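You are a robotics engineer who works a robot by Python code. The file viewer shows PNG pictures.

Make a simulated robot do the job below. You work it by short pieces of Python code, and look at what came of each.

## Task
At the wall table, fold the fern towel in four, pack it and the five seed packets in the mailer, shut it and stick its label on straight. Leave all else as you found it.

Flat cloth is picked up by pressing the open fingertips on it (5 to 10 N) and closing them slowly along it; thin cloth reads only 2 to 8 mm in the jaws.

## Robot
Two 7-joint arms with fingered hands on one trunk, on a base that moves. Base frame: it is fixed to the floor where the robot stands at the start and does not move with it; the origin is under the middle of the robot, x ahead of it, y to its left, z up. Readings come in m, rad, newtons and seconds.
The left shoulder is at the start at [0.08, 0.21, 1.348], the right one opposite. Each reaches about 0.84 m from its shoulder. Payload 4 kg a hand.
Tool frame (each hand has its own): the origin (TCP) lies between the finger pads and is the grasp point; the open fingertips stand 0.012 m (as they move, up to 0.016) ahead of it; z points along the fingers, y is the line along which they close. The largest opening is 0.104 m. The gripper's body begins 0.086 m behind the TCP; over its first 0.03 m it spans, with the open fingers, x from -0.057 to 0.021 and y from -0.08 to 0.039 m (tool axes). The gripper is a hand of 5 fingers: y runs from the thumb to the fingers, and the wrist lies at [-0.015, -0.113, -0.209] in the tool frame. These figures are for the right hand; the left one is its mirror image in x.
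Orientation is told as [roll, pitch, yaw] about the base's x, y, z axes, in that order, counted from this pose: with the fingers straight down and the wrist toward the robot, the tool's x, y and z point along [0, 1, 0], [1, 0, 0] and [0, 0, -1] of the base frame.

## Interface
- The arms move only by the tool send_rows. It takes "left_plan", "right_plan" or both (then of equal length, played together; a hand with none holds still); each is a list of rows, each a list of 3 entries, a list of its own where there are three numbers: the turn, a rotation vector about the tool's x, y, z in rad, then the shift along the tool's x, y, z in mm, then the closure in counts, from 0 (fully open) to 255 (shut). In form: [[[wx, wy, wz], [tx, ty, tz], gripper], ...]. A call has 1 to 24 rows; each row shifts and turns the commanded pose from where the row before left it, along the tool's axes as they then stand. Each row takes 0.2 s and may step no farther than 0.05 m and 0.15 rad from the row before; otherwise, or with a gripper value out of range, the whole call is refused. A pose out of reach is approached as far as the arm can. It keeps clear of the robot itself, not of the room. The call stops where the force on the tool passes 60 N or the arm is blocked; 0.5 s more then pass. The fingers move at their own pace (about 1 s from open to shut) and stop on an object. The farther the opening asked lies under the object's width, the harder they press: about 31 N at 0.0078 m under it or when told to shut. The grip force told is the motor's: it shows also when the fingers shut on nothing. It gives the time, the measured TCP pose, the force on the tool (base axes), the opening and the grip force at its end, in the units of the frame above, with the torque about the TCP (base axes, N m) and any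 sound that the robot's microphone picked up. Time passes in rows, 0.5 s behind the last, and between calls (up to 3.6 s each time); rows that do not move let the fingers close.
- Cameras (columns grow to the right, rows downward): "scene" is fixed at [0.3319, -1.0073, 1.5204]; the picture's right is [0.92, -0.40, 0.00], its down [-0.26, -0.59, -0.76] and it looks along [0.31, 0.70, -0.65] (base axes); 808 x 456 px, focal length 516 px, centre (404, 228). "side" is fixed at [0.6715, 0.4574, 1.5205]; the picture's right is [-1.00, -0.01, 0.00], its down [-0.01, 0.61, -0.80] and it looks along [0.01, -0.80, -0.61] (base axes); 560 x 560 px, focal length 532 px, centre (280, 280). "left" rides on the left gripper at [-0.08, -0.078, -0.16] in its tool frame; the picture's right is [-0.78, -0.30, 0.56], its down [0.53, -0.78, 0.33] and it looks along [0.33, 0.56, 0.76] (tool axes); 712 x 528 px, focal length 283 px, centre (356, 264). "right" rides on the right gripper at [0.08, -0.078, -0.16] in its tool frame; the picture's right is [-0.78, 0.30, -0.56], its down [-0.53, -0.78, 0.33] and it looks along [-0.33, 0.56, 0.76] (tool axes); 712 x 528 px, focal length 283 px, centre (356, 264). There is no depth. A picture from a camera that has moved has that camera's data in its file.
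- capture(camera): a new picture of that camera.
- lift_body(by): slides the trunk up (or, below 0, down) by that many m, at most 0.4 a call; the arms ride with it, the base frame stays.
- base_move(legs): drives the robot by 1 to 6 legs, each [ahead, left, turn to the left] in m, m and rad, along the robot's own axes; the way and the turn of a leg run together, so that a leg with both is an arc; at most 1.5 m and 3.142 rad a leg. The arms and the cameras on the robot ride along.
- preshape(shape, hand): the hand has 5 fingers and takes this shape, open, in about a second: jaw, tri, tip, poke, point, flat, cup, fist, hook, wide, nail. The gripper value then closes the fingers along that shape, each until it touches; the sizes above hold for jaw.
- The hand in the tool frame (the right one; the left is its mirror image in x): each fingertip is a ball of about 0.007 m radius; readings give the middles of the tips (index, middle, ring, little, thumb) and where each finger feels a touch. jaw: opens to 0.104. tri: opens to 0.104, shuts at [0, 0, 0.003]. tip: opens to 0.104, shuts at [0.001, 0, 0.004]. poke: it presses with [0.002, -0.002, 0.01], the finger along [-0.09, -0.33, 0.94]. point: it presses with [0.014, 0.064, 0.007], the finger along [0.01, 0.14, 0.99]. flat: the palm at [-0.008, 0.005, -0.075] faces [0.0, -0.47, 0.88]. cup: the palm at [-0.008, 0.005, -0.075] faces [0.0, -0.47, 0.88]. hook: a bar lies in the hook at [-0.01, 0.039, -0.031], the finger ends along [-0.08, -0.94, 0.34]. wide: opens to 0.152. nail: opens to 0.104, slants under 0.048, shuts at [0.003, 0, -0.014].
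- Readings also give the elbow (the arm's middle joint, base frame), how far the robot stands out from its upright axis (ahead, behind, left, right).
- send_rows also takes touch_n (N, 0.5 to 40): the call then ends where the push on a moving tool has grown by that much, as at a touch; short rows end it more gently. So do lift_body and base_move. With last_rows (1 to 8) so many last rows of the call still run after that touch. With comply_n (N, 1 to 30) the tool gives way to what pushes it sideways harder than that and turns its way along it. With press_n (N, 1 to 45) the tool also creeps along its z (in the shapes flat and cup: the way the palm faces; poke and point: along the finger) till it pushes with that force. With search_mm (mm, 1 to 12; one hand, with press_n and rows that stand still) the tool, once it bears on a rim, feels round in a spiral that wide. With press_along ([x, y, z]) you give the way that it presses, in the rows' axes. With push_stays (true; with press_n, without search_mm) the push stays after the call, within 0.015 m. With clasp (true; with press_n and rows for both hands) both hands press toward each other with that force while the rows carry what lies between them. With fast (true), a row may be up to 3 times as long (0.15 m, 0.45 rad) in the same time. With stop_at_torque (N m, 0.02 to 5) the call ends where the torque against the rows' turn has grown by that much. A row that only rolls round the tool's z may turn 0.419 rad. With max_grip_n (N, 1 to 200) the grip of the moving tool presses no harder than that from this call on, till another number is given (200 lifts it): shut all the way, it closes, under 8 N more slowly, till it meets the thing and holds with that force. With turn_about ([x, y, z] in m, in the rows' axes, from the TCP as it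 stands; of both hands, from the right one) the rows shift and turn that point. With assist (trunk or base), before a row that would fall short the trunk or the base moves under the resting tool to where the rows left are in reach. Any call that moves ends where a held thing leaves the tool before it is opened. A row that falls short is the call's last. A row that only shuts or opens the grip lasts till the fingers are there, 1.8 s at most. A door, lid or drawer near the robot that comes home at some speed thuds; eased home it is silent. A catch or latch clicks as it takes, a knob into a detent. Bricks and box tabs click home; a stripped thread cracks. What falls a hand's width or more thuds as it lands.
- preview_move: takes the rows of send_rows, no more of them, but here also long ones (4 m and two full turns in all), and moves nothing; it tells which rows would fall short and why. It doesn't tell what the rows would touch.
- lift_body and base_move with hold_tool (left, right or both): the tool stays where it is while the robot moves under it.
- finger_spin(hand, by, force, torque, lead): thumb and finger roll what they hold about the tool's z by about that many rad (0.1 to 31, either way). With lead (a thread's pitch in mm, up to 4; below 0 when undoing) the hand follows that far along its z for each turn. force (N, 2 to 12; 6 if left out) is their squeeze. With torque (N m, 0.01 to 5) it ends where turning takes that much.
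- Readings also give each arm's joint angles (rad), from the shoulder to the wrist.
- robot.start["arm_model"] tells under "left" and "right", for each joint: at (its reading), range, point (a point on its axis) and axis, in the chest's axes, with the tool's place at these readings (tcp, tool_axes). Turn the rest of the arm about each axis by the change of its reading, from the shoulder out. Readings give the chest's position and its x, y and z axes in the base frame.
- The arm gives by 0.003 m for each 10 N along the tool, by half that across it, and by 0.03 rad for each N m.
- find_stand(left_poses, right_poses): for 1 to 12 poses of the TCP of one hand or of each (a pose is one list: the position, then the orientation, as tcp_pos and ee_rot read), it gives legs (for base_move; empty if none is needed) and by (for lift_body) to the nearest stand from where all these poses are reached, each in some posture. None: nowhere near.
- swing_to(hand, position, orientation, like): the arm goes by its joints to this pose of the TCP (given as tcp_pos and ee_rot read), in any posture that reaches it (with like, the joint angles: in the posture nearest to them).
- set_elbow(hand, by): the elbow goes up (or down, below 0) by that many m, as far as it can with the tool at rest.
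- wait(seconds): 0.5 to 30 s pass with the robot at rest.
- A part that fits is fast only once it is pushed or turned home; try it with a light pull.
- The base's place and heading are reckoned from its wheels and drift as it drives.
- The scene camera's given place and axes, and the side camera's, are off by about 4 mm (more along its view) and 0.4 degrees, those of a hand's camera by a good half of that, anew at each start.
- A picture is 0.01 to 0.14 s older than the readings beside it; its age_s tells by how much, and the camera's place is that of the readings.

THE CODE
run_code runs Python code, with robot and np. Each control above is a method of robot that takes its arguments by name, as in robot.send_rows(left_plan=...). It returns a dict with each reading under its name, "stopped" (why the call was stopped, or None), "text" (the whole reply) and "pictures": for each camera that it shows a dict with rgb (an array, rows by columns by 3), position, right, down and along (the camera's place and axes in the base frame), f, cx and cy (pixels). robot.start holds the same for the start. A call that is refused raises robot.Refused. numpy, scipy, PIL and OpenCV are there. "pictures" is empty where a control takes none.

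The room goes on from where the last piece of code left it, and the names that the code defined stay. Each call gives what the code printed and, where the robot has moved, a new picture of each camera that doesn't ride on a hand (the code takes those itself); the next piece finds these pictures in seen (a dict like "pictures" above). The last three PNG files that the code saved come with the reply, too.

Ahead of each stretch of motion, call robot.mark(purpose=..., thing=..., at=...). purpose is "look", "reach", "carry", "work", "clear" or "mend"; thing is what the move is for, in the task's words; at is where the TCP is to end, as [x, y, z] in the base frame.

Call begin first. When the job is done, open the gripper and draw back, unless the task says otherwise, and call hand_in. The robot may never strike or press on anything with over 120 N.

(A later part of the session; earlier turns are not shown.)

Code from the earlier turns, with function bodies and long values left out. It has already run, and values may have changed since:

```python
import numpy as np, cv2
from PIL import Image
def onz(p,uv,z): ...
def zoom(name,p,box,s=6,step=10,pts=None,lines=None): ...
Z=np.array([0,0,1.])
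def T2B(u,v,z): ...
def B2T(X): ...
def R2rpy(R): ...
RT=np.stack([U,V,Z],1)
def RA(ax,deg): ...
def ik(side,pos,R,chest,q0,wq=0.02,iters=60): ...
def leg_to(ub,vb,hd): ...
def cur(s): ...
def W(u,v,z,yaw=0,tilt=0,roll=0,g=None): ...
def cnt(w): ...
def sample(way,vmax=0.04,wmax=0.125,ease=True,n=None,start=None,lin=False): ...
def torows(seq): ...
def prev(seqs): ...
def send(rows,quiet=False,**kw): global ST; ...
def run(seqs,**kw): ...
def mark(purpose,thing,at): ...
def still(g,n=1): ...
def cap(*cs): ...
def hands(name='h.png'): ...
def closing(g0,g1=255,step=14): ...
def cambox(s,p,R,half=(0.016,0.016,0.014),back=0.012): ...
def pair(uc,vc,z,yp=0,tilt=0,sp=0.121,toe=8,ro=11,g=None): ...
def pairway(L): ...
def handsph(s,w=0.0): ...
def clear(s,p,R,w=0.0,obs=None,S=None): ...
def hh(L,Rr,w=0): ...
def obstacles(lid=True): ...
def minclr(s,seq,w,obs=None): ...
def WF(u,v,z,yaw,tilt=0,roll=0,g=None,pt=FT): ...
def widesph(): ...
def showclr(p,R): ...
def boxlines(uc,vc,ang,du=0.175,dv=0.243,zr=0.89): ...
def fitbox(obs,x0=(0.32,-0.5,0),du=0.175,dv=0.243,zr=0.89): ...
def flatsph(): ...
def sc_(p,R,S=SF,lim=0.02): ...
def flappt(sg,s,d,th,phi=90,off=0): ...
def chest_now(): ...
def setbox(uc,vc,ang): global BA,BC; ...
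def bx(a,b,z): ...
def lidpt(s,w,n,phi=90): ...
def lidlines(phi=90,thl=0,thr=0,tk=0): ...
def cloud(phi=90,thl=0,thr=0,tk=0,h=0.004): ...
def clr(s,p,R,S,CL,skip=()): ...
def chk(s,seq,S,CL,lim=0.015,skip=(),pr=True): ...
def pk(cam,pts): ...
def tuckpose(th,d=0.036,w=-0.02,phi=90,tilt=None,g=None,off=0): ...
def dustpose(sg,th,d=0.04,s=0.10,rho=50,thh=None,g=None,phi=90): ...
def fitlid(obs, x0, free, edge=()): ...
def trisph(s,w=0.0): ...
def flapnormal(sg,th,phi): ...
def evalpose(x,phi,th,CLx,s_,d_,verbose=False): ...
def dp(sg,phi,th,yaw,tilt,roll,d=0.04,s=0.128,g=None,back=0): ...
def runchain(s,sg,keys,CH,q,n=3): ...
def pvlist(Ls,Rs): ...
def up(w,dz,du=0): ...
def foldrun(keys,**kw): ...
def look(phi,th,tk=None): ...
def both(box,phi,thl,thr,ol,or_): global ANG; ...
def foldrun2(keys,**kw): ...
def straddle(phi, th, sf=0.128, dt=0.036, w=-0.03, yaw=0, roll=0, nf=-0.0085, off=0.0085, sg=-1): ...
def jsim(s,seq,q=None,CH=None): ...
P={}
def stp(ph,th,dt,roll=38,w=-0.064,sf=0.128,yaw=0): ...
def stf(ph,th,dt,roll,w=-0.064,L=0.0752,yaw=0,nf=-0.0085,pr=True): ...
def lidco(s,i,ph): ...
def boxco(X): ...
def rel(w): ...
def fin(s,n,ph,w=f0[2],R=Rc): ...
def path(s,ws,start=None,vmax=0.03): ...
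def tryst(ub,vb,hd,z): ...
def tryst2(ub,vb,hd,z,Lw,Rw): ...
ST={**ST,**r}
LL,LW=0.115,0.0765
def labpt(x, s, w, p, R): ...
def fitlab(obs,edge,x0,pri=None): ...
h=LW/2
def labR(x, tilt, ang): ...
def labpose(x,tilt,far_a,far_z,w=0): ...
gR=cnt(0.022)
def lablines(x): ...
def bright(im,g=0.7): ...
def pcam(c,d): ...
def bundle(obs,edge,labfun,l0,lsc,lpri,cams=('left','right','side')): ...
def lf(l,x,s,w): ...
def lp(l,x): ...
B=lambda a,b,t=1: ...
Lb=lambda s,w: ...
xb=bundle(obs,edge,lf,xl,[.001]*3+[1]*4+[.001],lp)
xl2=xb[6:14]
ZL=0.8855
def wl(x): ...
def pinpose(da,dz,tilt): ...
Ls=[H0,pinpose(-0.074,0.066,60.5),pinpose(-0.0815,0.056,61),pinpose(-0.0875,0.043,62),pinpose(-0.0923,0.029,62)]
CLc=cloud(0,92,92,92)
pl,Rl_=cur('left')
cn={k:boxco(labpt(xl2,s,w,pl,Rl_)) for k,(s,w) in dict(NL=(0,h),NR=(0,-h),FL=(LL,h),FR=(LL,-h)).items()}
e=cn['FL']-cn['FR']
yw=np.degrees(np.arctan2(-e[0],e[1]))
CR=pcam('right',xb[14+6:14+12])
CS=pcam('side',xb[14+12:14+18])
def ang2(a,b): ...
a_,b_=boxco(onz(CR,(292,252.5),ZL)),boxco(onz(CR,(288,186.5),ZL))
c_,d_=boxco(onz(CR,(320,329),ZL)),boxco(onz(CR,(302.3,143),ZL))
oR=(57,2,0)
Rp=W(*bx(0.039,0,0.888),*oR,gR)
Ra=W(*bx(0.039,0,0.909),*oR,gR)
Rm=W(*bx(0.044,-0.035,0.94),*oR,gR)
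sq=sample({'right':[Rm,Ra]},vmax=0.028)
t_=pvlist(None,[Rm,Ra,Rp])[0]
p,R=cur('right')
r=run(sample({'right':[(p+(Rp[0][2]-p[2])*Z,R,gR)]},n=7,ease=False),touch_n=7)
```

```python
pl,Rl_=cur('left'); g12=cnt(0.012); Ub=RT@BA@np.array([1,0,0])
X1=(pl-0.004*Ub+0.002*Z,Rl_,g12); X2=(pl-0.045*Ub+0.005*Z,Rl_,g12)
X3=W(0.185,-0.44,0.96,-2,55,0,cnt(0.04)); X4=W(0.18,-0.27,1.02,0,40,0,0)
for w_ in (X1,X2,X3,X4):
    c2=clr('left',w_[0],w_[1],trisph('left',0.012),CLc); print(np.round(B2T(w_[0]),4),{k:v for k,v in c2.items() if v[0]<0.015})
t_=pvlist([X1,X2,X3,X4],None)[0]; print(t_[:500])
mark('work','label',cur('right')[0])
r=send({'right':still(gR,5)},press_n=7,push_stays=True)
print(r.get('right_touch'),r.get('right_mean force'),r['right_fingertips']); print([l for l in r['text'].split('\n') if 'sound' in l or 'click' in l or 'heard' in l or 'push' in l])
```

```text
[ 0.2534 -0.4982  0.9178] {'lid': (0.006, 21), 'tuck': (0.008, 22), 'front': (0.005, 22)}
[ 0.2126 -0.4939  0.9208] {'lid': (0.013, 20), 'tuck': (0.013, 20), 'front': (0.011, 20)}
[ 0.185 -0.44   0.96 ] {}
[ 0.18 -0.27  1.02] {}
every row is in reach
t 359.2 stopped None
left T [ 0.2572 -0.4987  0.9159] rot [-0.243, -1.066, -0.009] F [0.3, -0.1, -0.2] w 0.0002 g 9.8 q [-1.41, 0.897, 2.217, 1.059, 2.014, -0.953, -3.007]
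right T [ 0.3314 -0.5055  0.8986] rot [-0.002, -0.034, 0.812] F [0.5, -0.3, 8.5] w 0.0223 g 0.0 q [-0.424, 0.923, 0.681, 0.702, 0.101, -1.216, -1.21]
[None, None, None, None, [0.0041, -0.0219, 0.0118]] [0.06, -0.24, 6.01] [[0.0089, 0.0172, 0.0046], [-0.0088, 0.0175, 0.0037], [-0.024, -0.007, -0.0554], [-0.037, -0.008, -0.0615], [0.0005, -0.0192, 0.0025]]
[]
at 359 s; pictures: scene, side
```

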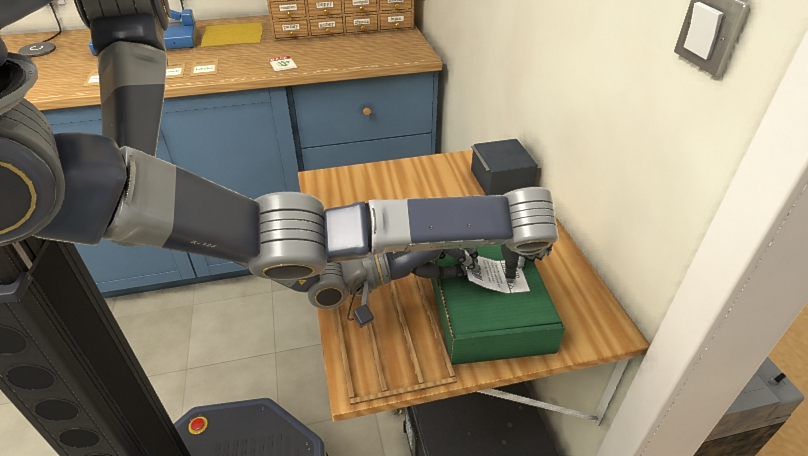

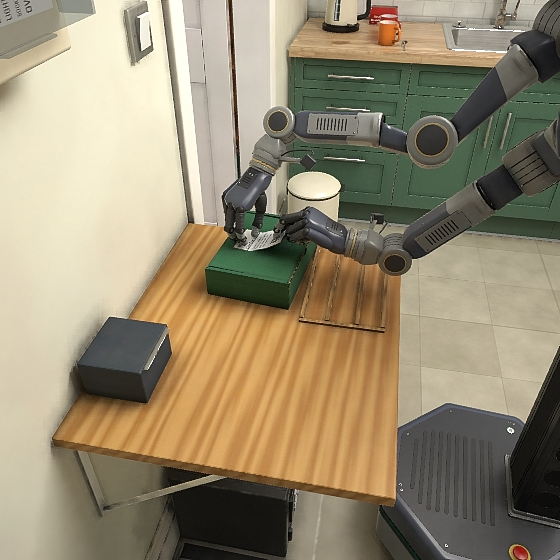

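```python
mark('clear','label',X2[0])
sq=sample({'left':[X1,X2]},vmax=0.012)
rows=still(g12,1)+[[a,b,g12] for a,b,c in torows(sq['left'])]
r=send({'left':rows})
print(r.get('right_touch'),r.get('left_touch'))
cap('left','side','scene','right')
Image.fromarray(bright(zoom(None,P['left'],(280,200,600,410),4,step=10))).save('z1.png')
Image.fromarray(bright(zoom(None,P['right'],(100,120,500,480),3,step=20))).save('z2.png')
Image.fromarray(bright(zoom(None,P['side'],(195,190,330,315),8,step=10))).save('z3.png')
```

```text
t 362.7 stopped None
left T [ 0.2126 -0.4965  0.92  ] rot [-0.243, -1.066, -0.007] F [0.2, 0.4, 0.0] w 0.0122 g 0.1 q [-1.566, 0.934, 2.335, 1.185, 2.033, -0.988, -2.976]
right T [ 0.3294 -0.5055  0.8997] rot [-0.002, -0.032, 0.812] F [-1.5, 0.1, 7.9] w 0.021 g 0.0 q [-0.424, 0.925, 0.681, 0.702, 0.099, -1.218, -1.21]
[None, None, None, None, [0.0033, -0.0224, 0.012]] None
at 363 s; pictures: scene, side, z1.png, z2.png, z3.png
```

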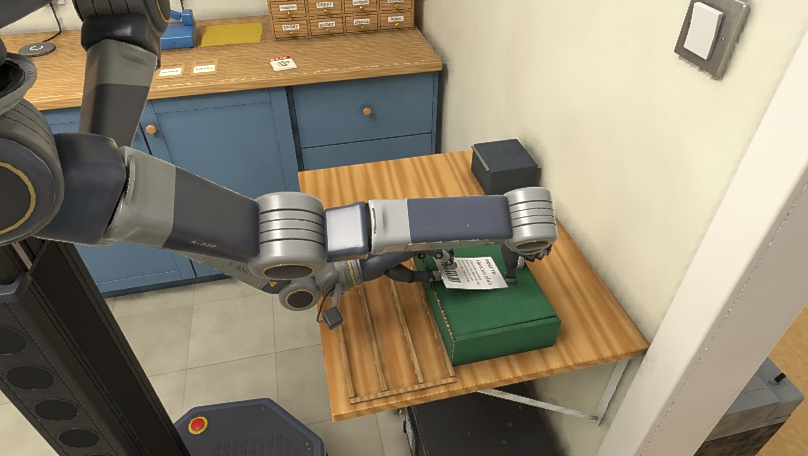

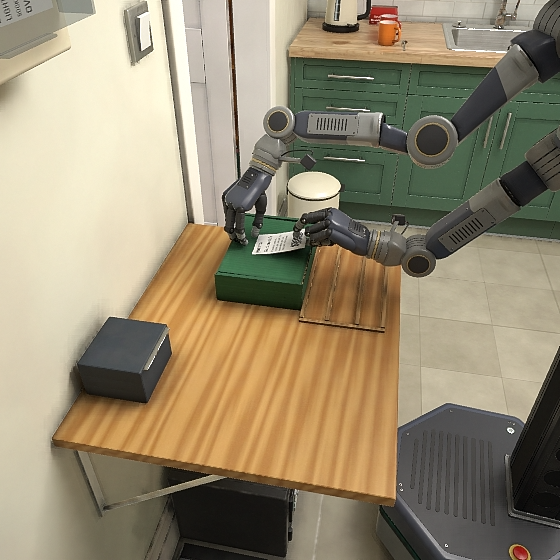

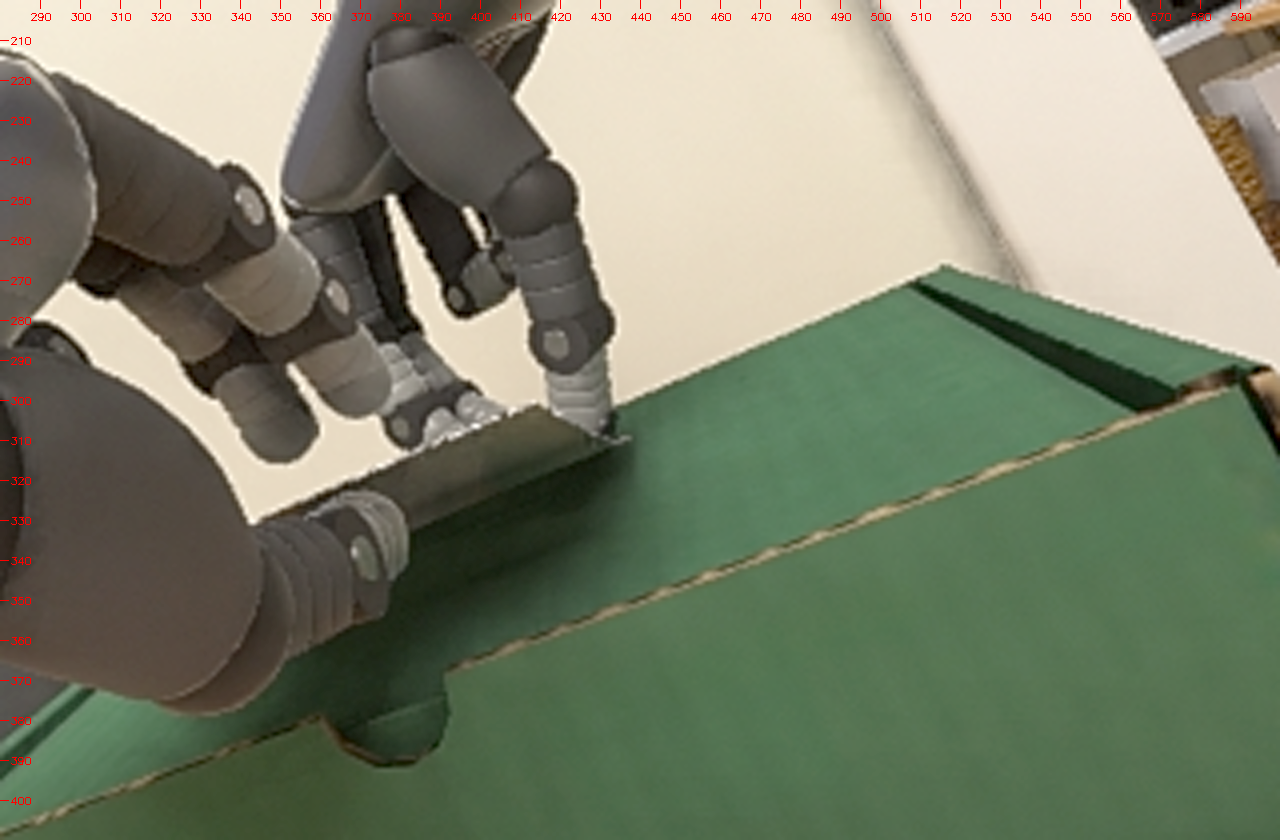

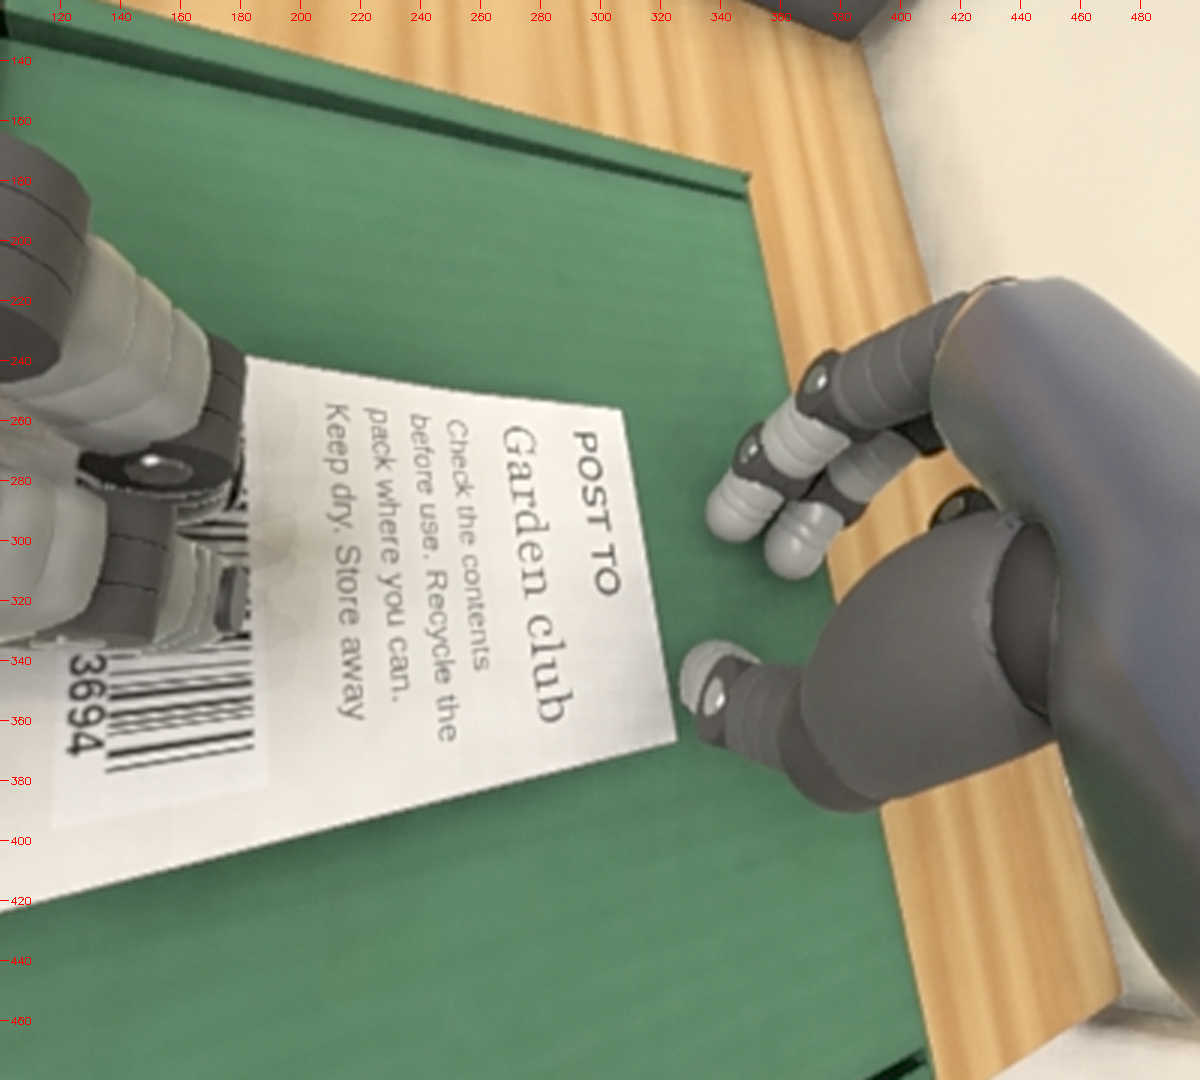

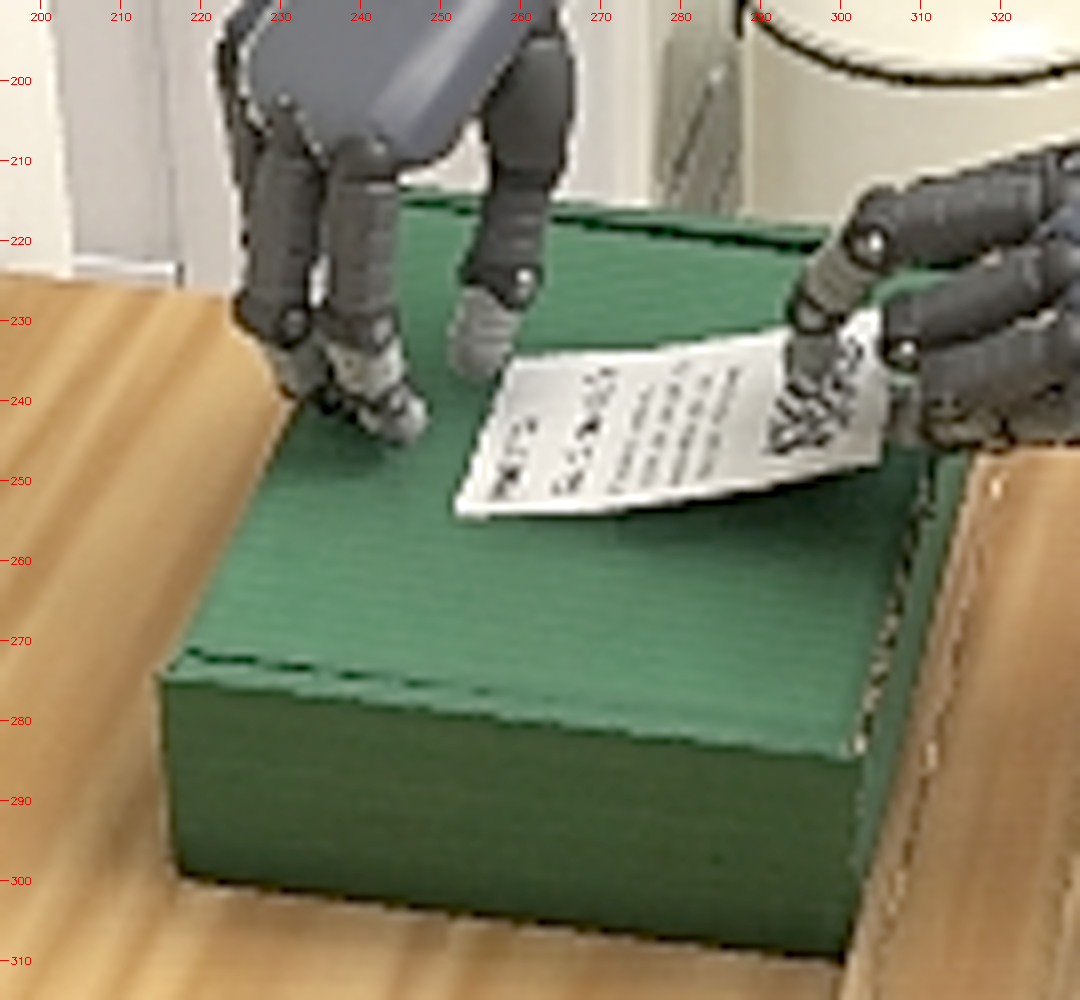

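```python
print(r['text'])
Image.fromarray(bright(zoom(None,P['left'],(325,280,455,375),11,step=10),0.55)).save('z1.png')
Image.fromarray(bright(zoom(None,P['right'],(0,80,460,528),2.5,step=20))).save('z2.png')
Image.fromarray(bright(zoom(None,P['scene'],(400,235,580,375),7,step=10))).save('z3.png')
```

```text
t: 362.7
left_tcp_pos: [0.635, -0.4801, 0.92]
left_ee_rot: [-0.243, -1.066, -0.007]
left_contact_force: [0.2, 0.4, 0.0]
left_torque: [0.0, -0.04, 0.0]
left_gripper_width: 0.0122
left_grip_force: 0.1
left_shape: tri
left_fingertips: [[-0.0079, 0.0124, 0.0037], [0.0095, 0.0125, 0.0036], [0.0248, -0.0068, -0.0563], [0.0361, -0.009, -0.061], [0.0009, -0.0142, 0.0028]]
left_joint angles: [-1.566, 0.934, 2.335, 1.185, 2.033, -0.988, -2.976]
left_elbow: [0.1944, -0.4007, 1.1328]
right_tcp_pos: [0.7482, -0.5101, 0.8997]
right_ee_rot: [-0.002, -0.032, 0.812]
right_contact_force: [-1.5, 0.1, 7.9]
right_still pressing with: 7
right_torque: [-0.13, 0.13, 0.0]
right_gripper_width: 0.021
right_grip_force: 0.0
right_shape: tri
right_fingertips: [[0.0089, 0.0172, 0.0046], [-0.0088, 0.0175, 0.0037], [-0.024, -0.007, -0.0554], [-0.037, -0.008, -0.0615], [-0.0012, -0.0192, 0.0028]]
right_touch: [-, -, -, -, [0.0033, -0.0224, 0.012]]
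right_joint angles: [-0.424, 0.925, 0.681, 0.702, 0.099, -1.218, -1.21]
right_elbow: [0.3911, -0.5202, 1.1067]
left joints allow a turn about the tool's z of: [3.316, -0.873]
trunk travel left (down, up): [-0.675, 0.165]
robot x, y, heading: [0.1425, -0.3423, -0.266]
stands out: [0.695, 0.27, 0.284, 0.296]
chest position: [0.1432, -0.3435, 1.3003]
chest axes: [[0.9644, -0.2644, -0.0015], [0.2644, 0.9644, 0.0005], [0.0013, -0.0009, 1.0]]
at 363 s; pictures: z1.png, z2.png, z3.png
```

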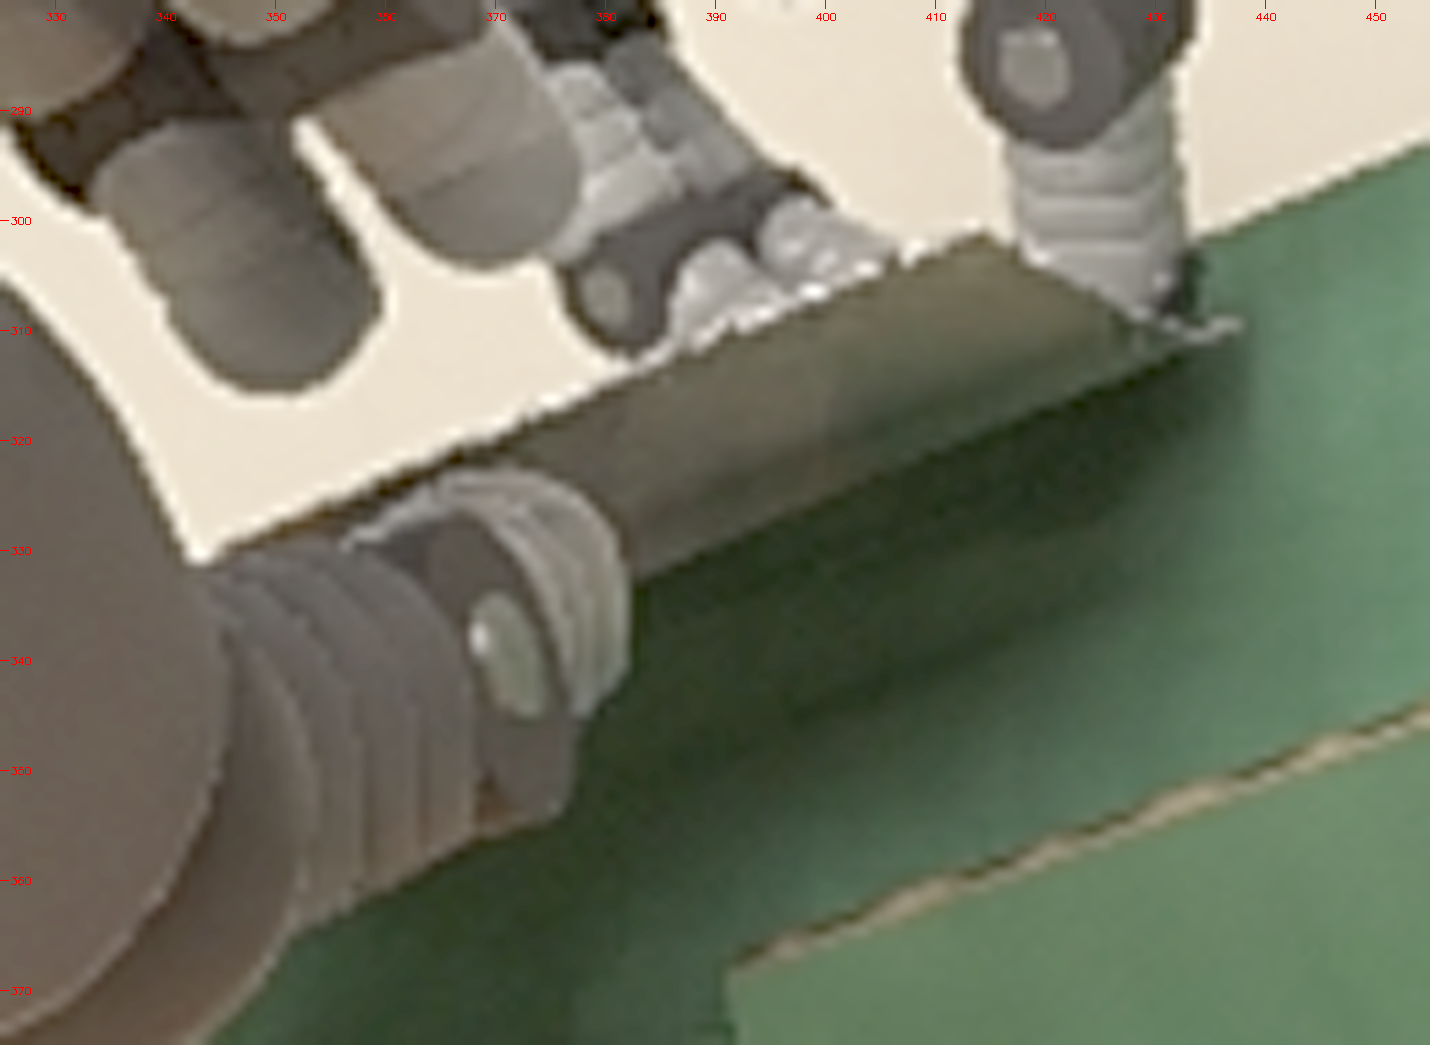

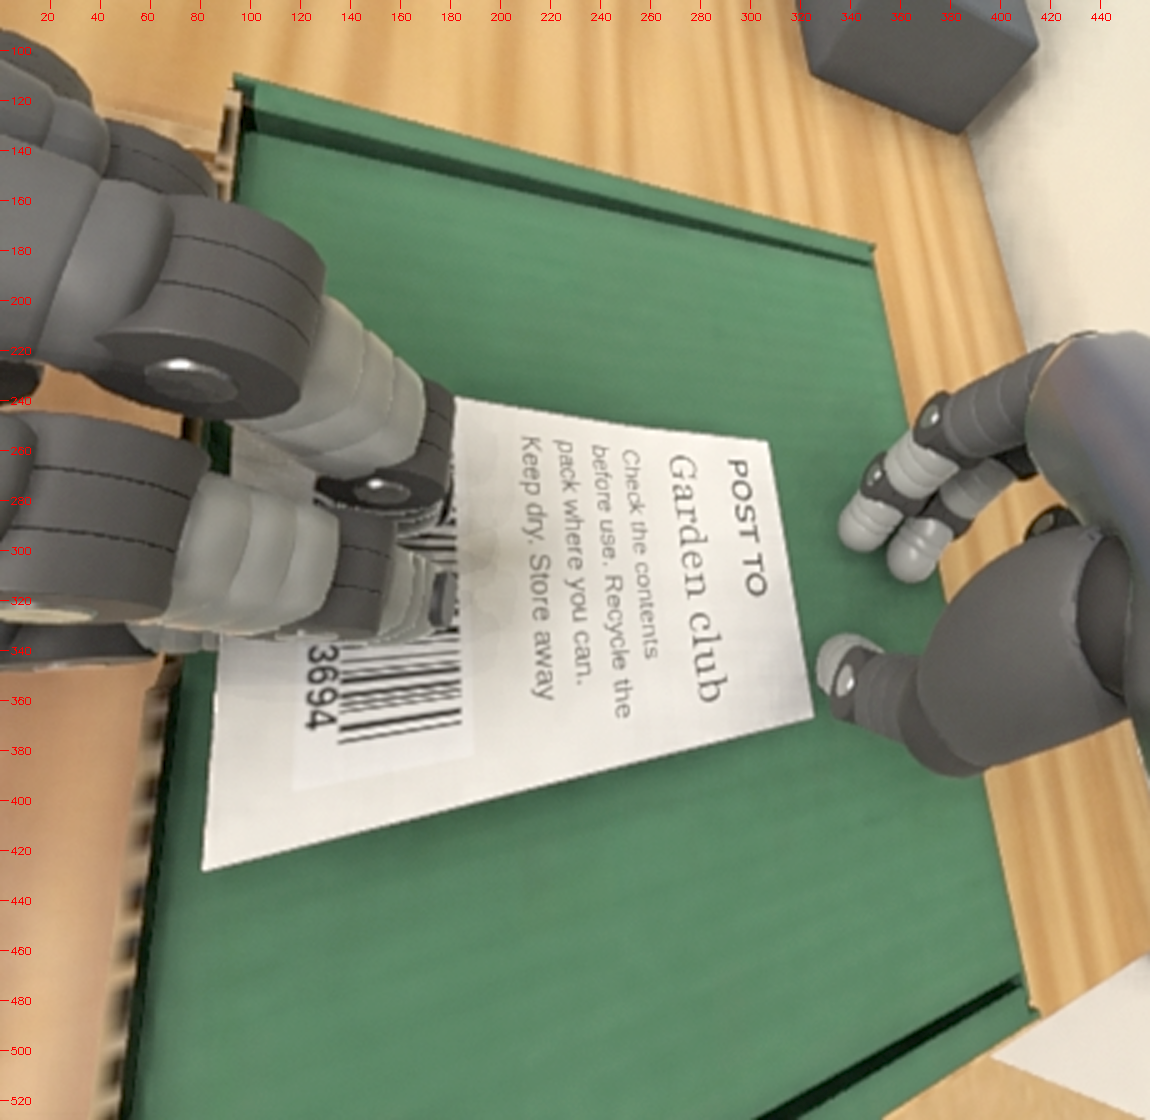

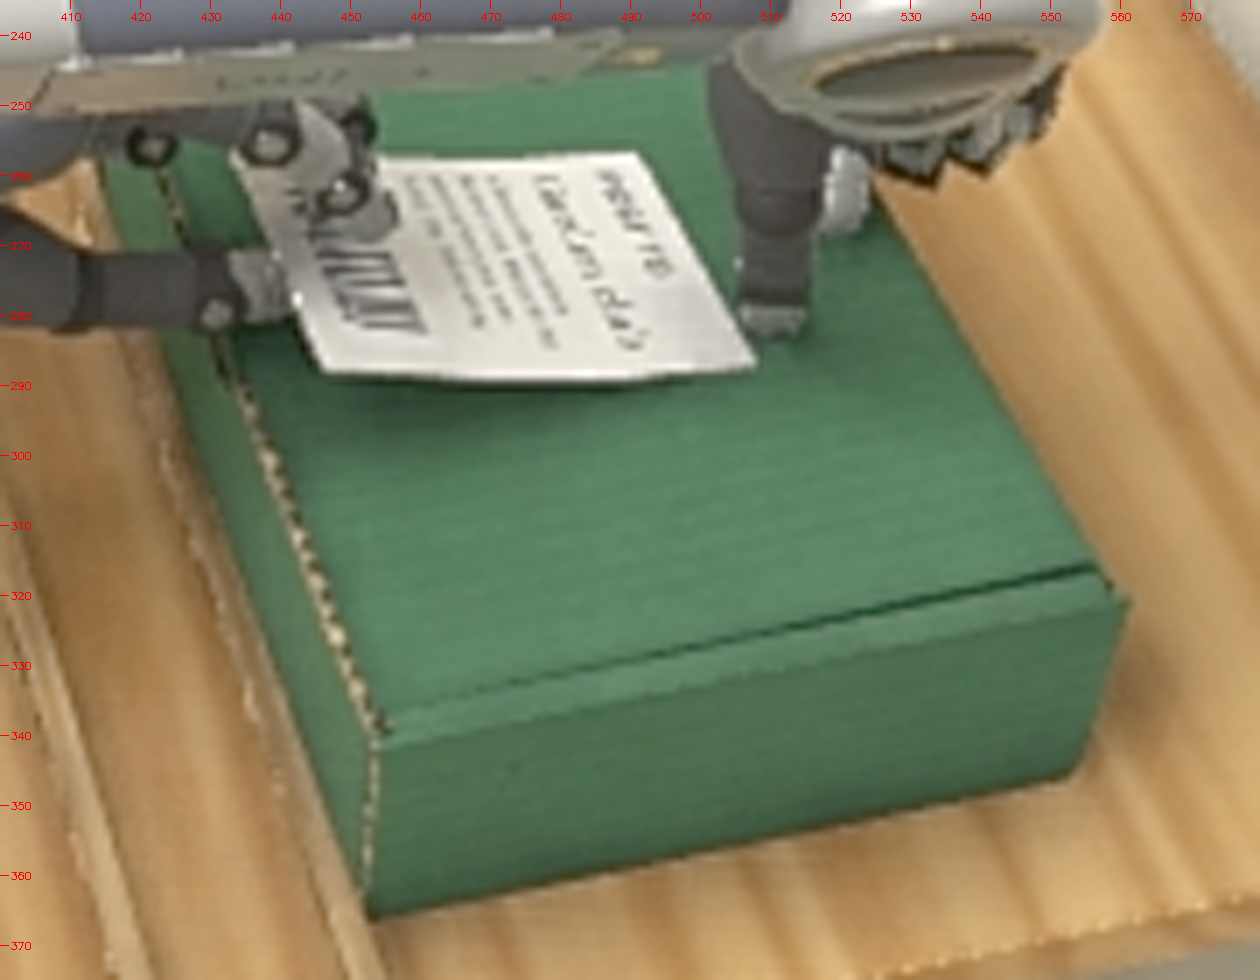

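```python
def lf2(l,x,s,w):
    # l: far edge a, w, yaw rel. box, z of far edge, slopes of 3 pieces (far..near), roll
    A_=RA([0,0,1],x[2]); Rl=RA([0,0,1],l[2])@RA([1,0,0],l[7]); d=LL-s; q=np.array([0,w,0.])
    for i in range(3):
        e=min(max(d-i*LL/3,0),LL/3); q+=e*np.array([-np.cos(np.radians(l[4+i])),0,np.sin(np.radians(l[4+i]))])
    return T2B(*(np.array([x[0],x[1],0])+A_@(np.array([l[0],l[1],0])+Rl@q)+[0,0,l[3]]))
def lp2(l,x): return [(l[3]-(x[5]-0.001))/0.001,l[7]/1.0,(x[3]-0.177)/0.001,(x[4]-0.2447)/0.001,(l[5]-(l[4]+l[6])/2)/4]
obs=[('right',B(1,1),(350,177.3)),('right',B(-1,1),(93,108.8)),('right',B(1,-1),(416,486)),('right',Lb(LL,h),(307,256.3)),('right',Lb(LL,-h),(325.3,366.5)),('right',Lb(0,-h),(80.7,428.3)),
('scene',B(-1,-1),(454,342)),('scene',B(1,-1),(561.3,320.7)),('scene',B(-1,-1,0),(452.3,366.3)),('scene',B(1,-1,0),(553,345.7)),('scene',Lb(LL,h),(491,256.7)),('scene',Lb(LL,-h),(508.2,287.3)),('scene',Lb(0,-h),(446.3,288)),('scene',Lb(0,h),(432.7,256.3)),
('side',B(1,1),(214.5,274.3)),('side',B(-1,1),(302.7,285)),('side',B(1,1,0),(217,299.3)),('side',B(-1,1,0),(301,310.5)),('side',Lb(LL,h),(251.8,254.5)),('side',Lb(LL,-h),(259,234.7)),('side',Lb(0,h),(305,247.7)),('side',Lb(0,-h),(305,228.3)),
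('left',B(1,-1),(516.5,266)),('left',Lb(0,-h),(414.5,301)),('left',Lb(LL,-h),(438,309.3))]
edge=[('left',Lb(0,h),Lb(0,-h),(345,330)),('right',Lb(0,h),Lb(0,-h),(92.5,260)),('right',B(1,-1),B(-1,-1),(352,528))]
setbox(0.28,-0.497,0); ANG=0
xb2=bundle(obs,edge,lf2,[0.035,0,0,0.886,5,12,20,0],[.001,.001,1,.001,1,1,1,1],lp2,cams=('left','right','side','scene'))
ANG=xb2[2]; setbox(*xb2[:3]); l2=xb2[6:14]
for k,(s,w) in dict(NL=(0,h),NR=(0,-h),FL=(LL,h),FR=(LL,-h)).items(): print(k,boxco(lf2(l2,xb2,s,w)))
for s,i in (('left',0),('left',1),('left',4),('right',0),('right',1),('right',4)): print(s,i,np.round(lidco(s,i,0)[1],4))
```

```text
box [ 0.2774 -0.4967  0.2238  0.1762  0.2446  0.8853] 
lab [ 0.0327  0.0017  1.4966  0.8851  5.7992 14.8594 23.9195  0.4001] 
cams [[ 0.     0.    -0.003 -0.078  0.173 -0.01 ]
 [-0.001 -0.002 -0.002 -0.04   0.006  0.518]
 [ 0.003  0.004  0.003  0.193  0.188 -0.481]
 [-0.002 -0.002  0.004 -0.273  0.25   0.218]] 
res px [ 0.  -0.  -0.2 -0.   0.3  0.5 -0.1 -0.1 -0.2 -0.   0.3  0.1  0.2 -0.4 -0.1 -0.3 -0.6  0.5  0.5  0.1 -0.1  0.1 -0.1  0.2  0.3  0.1 -0.2 -0.3  0.1
  0.3 -0.8 -0.3 -0.2  0.5  0.  -0.4 -0.4 -0.1 -0.8  0.4 -1.1 -0.2  3.2 -0.2 -0.1  0.2 -0.3 -0.2  0.3 -0.3 -0.5 -0.1 -0.3]
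NL [-0.0785  0.0368  0.9146]
NR [-0.0765 -0.0397  0.914 ]
FL [0.0317 0.0399 0.8853]
FR [ 0.0337 -0.0366  0.8848]
left 0 [-0.056  -0.0067  0.93  ]
left 1 [-0.0553  0.0105  0.9281]
left 4 [-0.0691 -0.0001  0.9062]
right 0 [0.054  0.0103 0.8956]
right 1 [0.0689 0.0008 0.8966]
right 4 [ 0.0424 -0.0257  0.8963]
at 363 s; pictures: none, as the robot has not moved
```

```python
Ub=RT@BA@np.array([1,0,0]); Wb=RT@BA@np.array([0,1,0])
pl,Rl_=cur('left'); pr,Rr=cur('right')
Y1=(pl+0.0005*Ub,Rl_,g12); Y2=(pl+0.027*Ub+0.0018*Wb,Rl_,g12)
gC=cnt(0.006)
Q1=(pr+0.016*Z,Rr,gR); Q2=(pr+0.022*Z,Rr,gC)
sq=sample({'left':[Y1,Y2],'right':[Q1,Q2]},vmax=0.007)
t_=prev(sq); assert t_.startswith('every row'); print(min(hh(a,b,0.02) for a,b in zip(sq['left'],sq['right'])))
mark('mend','label',Y2[0])
r=run(sq); print(r.get('right_touch'),r.get('left_touch'),r['right_fingertips'])
cap('left','side','scene','right')
Image.fromarray(bright(zoom(None,P['right'],(0,80,460,528),2.5,step=20))).save('z2.png')
Image.fromarray(bright(zoom(None,P['scene'],(400,235,580,375),7,step=10))).save('z3.png')
Image.fromarray(bright(zoom(None,P['side'],(195,190,330,315),8,step=10))).save('z1.png')
```

```text
preview 8 rows: every row is in reach
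0.053
t 365.2 stopped None
left T [ 0.2402 -0.4918  0.9192] rot [-0.242, -1.065, -0.007] F [0.6, 0.6, -0.4] w 0.0122 g 0.0 q [-1.48, 0.915, 2.272, 1.138, 2.005, -0.962, -2.969]
right T [ 0.3318 -0.5055  0.918 ] rot [0.002, -0.035, 0.814] F [0.4, -1.0, -1.1] w 0.0047 g 0.0 q [-0.436, 0.93, 0.672, 0.761, 0.098, -1.274, -1.183]
None None [[0.0082, 0.0102, 0.0032], [-0.0096, 0.0088, 0.0052], [-0.024, -0.007, -0.0554], [-0.0372, -0.008, -0.0618], [0.0008, -0.0112, 0.0029]]
at 365 s; pictures: scene, side, z2.png, z3.png, z1.png
```

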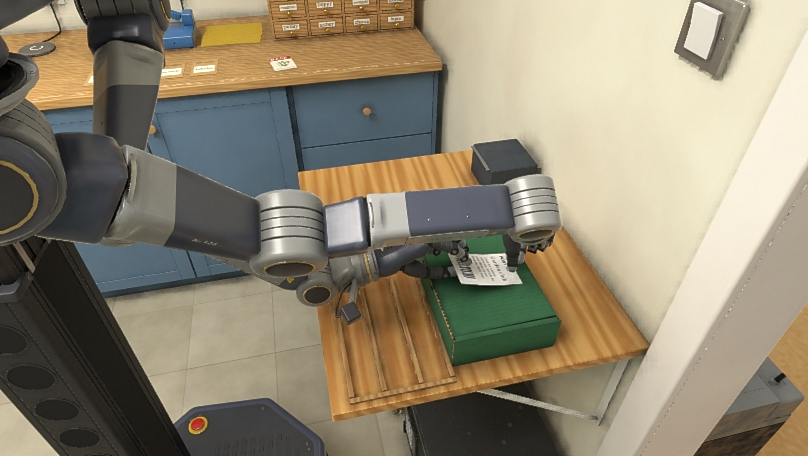

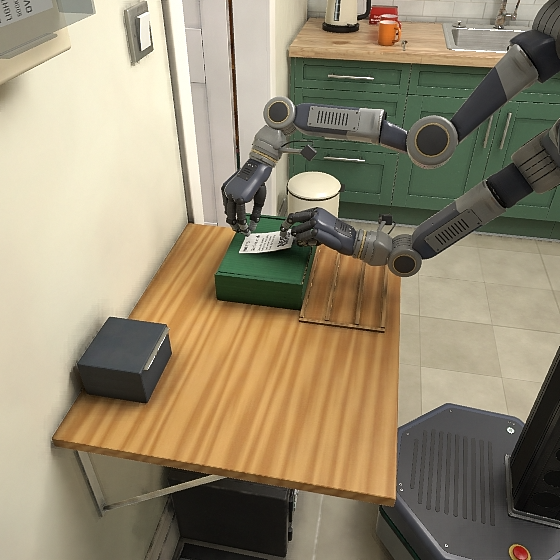

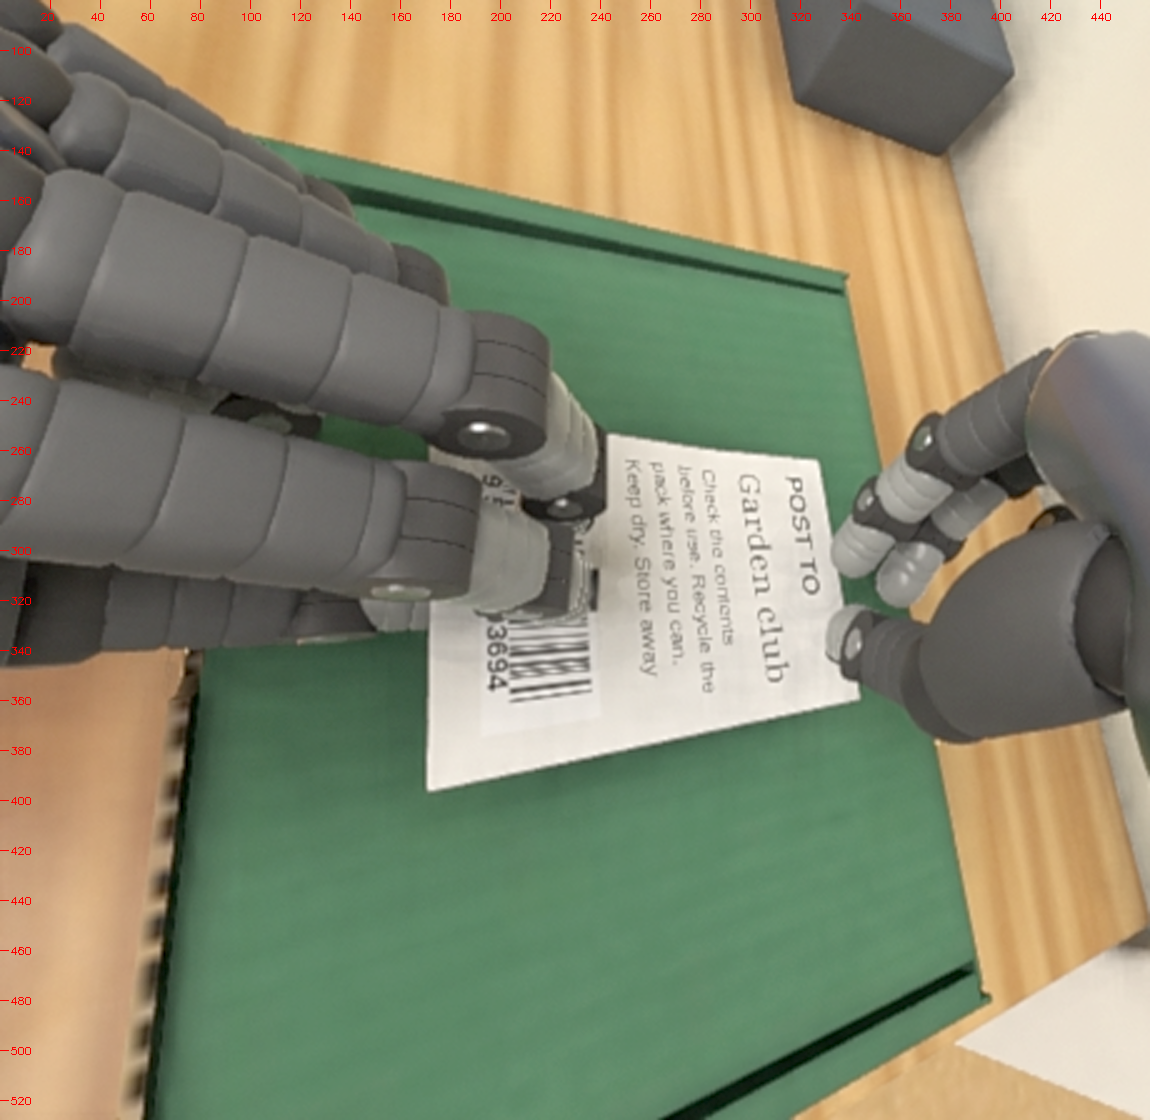

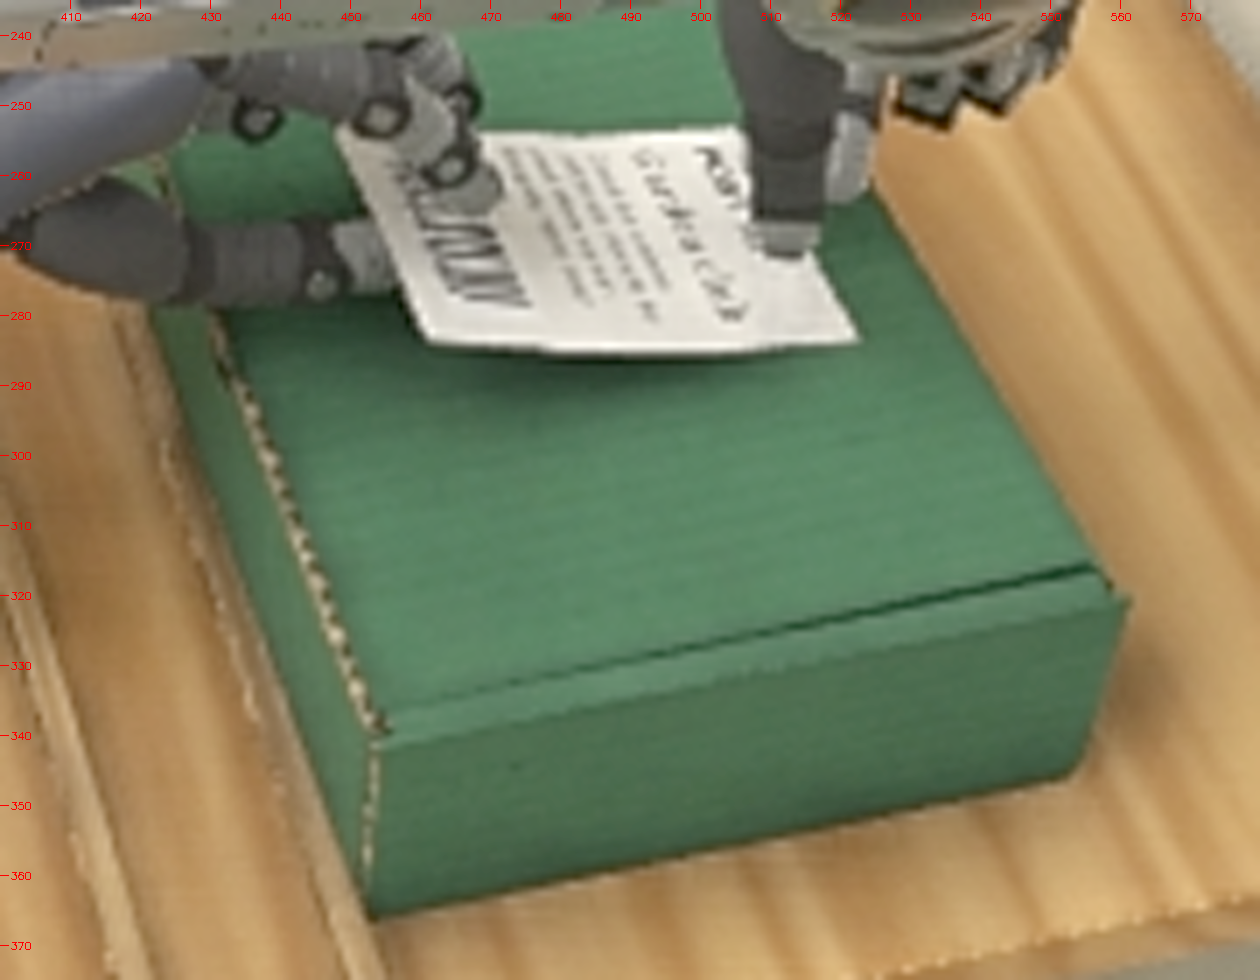

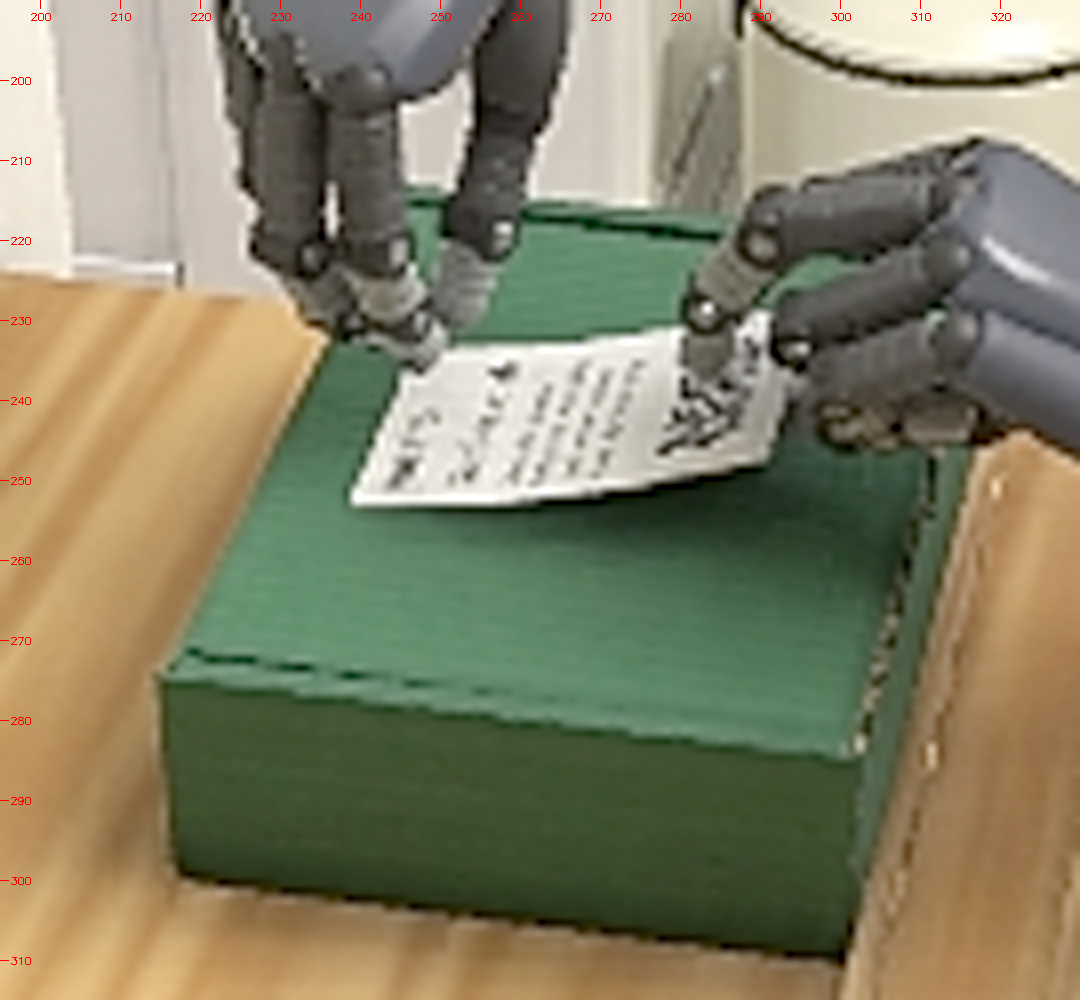

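```python
obs=[('right',B(1,1),(339,189)),('right',B(1,-1),(396,479)),('right',Lb(LL,h),(327,264)),('right',Lb(LL,-h),(343.7,359.3)),('right',Lb(0,-h),(170.7,396.3)),
('scene',B(-1,-1),(454,342)),('scene',B(1,-1),(561.3,320.7)),('scene',B(-1,-1,0),(452.3,366.3)),('scene',B(1,-1,0),(553,345.7)),('scene',Lb(LL,h),(505.5,252.8)),('scene',Lb(LL,-h),(523,283.7)),('scene',Lb(0,-h),(461,284)),('scene',Lb(0,h),(447.5,252.5)),
('side',B(1,1),(214.5,274.3)),('side',B(-1,1),(302.7,285)),('side',B(1,1,0),(217,299.3)),('side',B(-1,1,0),(301,310.5)),('side',Lb(LL,h),(238.7,253)),('side',Lb(0,h),(290.8,247.3)),('side',Lb(0,-h),(292,228.3))]
edge=[('right',Lb(0,h),Lb(0,-h),(171.3,262)),('right',B(1,-1),B(-1,-1),(316,528)),('right',B(1,1),B(-1,1),(104,135))]
xb3=bundle(obs,edge,lf2,[0.06,0,0,0.886,5,12,20,0],[.001,.001,1,.001,1,1,1,1],lp2,cams=('right','side','scene'))
ANG=xb3[2]; setbox(*xb3[:3]); l3=xb3[6:14]
for k,(s,w) in dict(NL=(0,h),NR=(0,-h),FL=(LL,h),FR=(LL,-h)).items(): print(k,boxco(lf2(l3,xb3,s,w)))
for s,i in (('left',0),('left',1),('left',4),('right',0),('right',1),('right',4)): print(s,i,np.round(lidco(s,i,0)[1],4))
Image.fromarray(bright(zoom(None,P['left'],(325,280,455,375),11,step=10),0.55)).save('z1.png')
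```

```text
box [ 0.2774 -0.4971  0.4656  0.1766  0.2443  0.8851] 
lab [ 0.0607  0.0039  0.4028  0.8853  4.2865 13.8096 23.3327  0.1621] 
cams [[-0.001 -0.001 -0.002 -0.109 -0.072  0.469]
 [ 0.004  0.003  0.003  0.227  0.162 -0.578]
 [-0.001 -0.001  0.004 -0.393  0.18   0.334]] 
res px [-0.4 -0.4  0.5  0.7 -0.  -0.  -0.2 -0.2  0.3  0.2  0.1 -0.3  0.  -0.3 -0.8  0.5  0.5 -0.1 -0.2  0.4 -0.3 -0.1  0.6  0.  -0.1 -0.2 -0.1  0.3 -0.6
 -0.7 -0.3  0.4  0.2 -0.8 -1.1  0.4 -1.1  0.5  3.2 -0.1 -0.  -0.6  0. ]
NL [-0.0502  0.0413  0.9126]
NR [-0.0497 -0.0352  0.9124]
FL [0.0604 0.0421 0.8854]
FR [ 0.0609 -0.0344  0.8852]
left 0 [-0.0283 -0.0016  0.9292]
left 1 [-0.0275  0.0157  0.9273]
left 4 [-0.0414  0.0051  0.9054]
right 0 [0.0532 0.0043 0.9152]
right 1 [ 0.0673 -0.0067  0.9131]
right 4 [ 0.0476 -0.0177  0.9147]
at 365 s; pictures: z1.png
```

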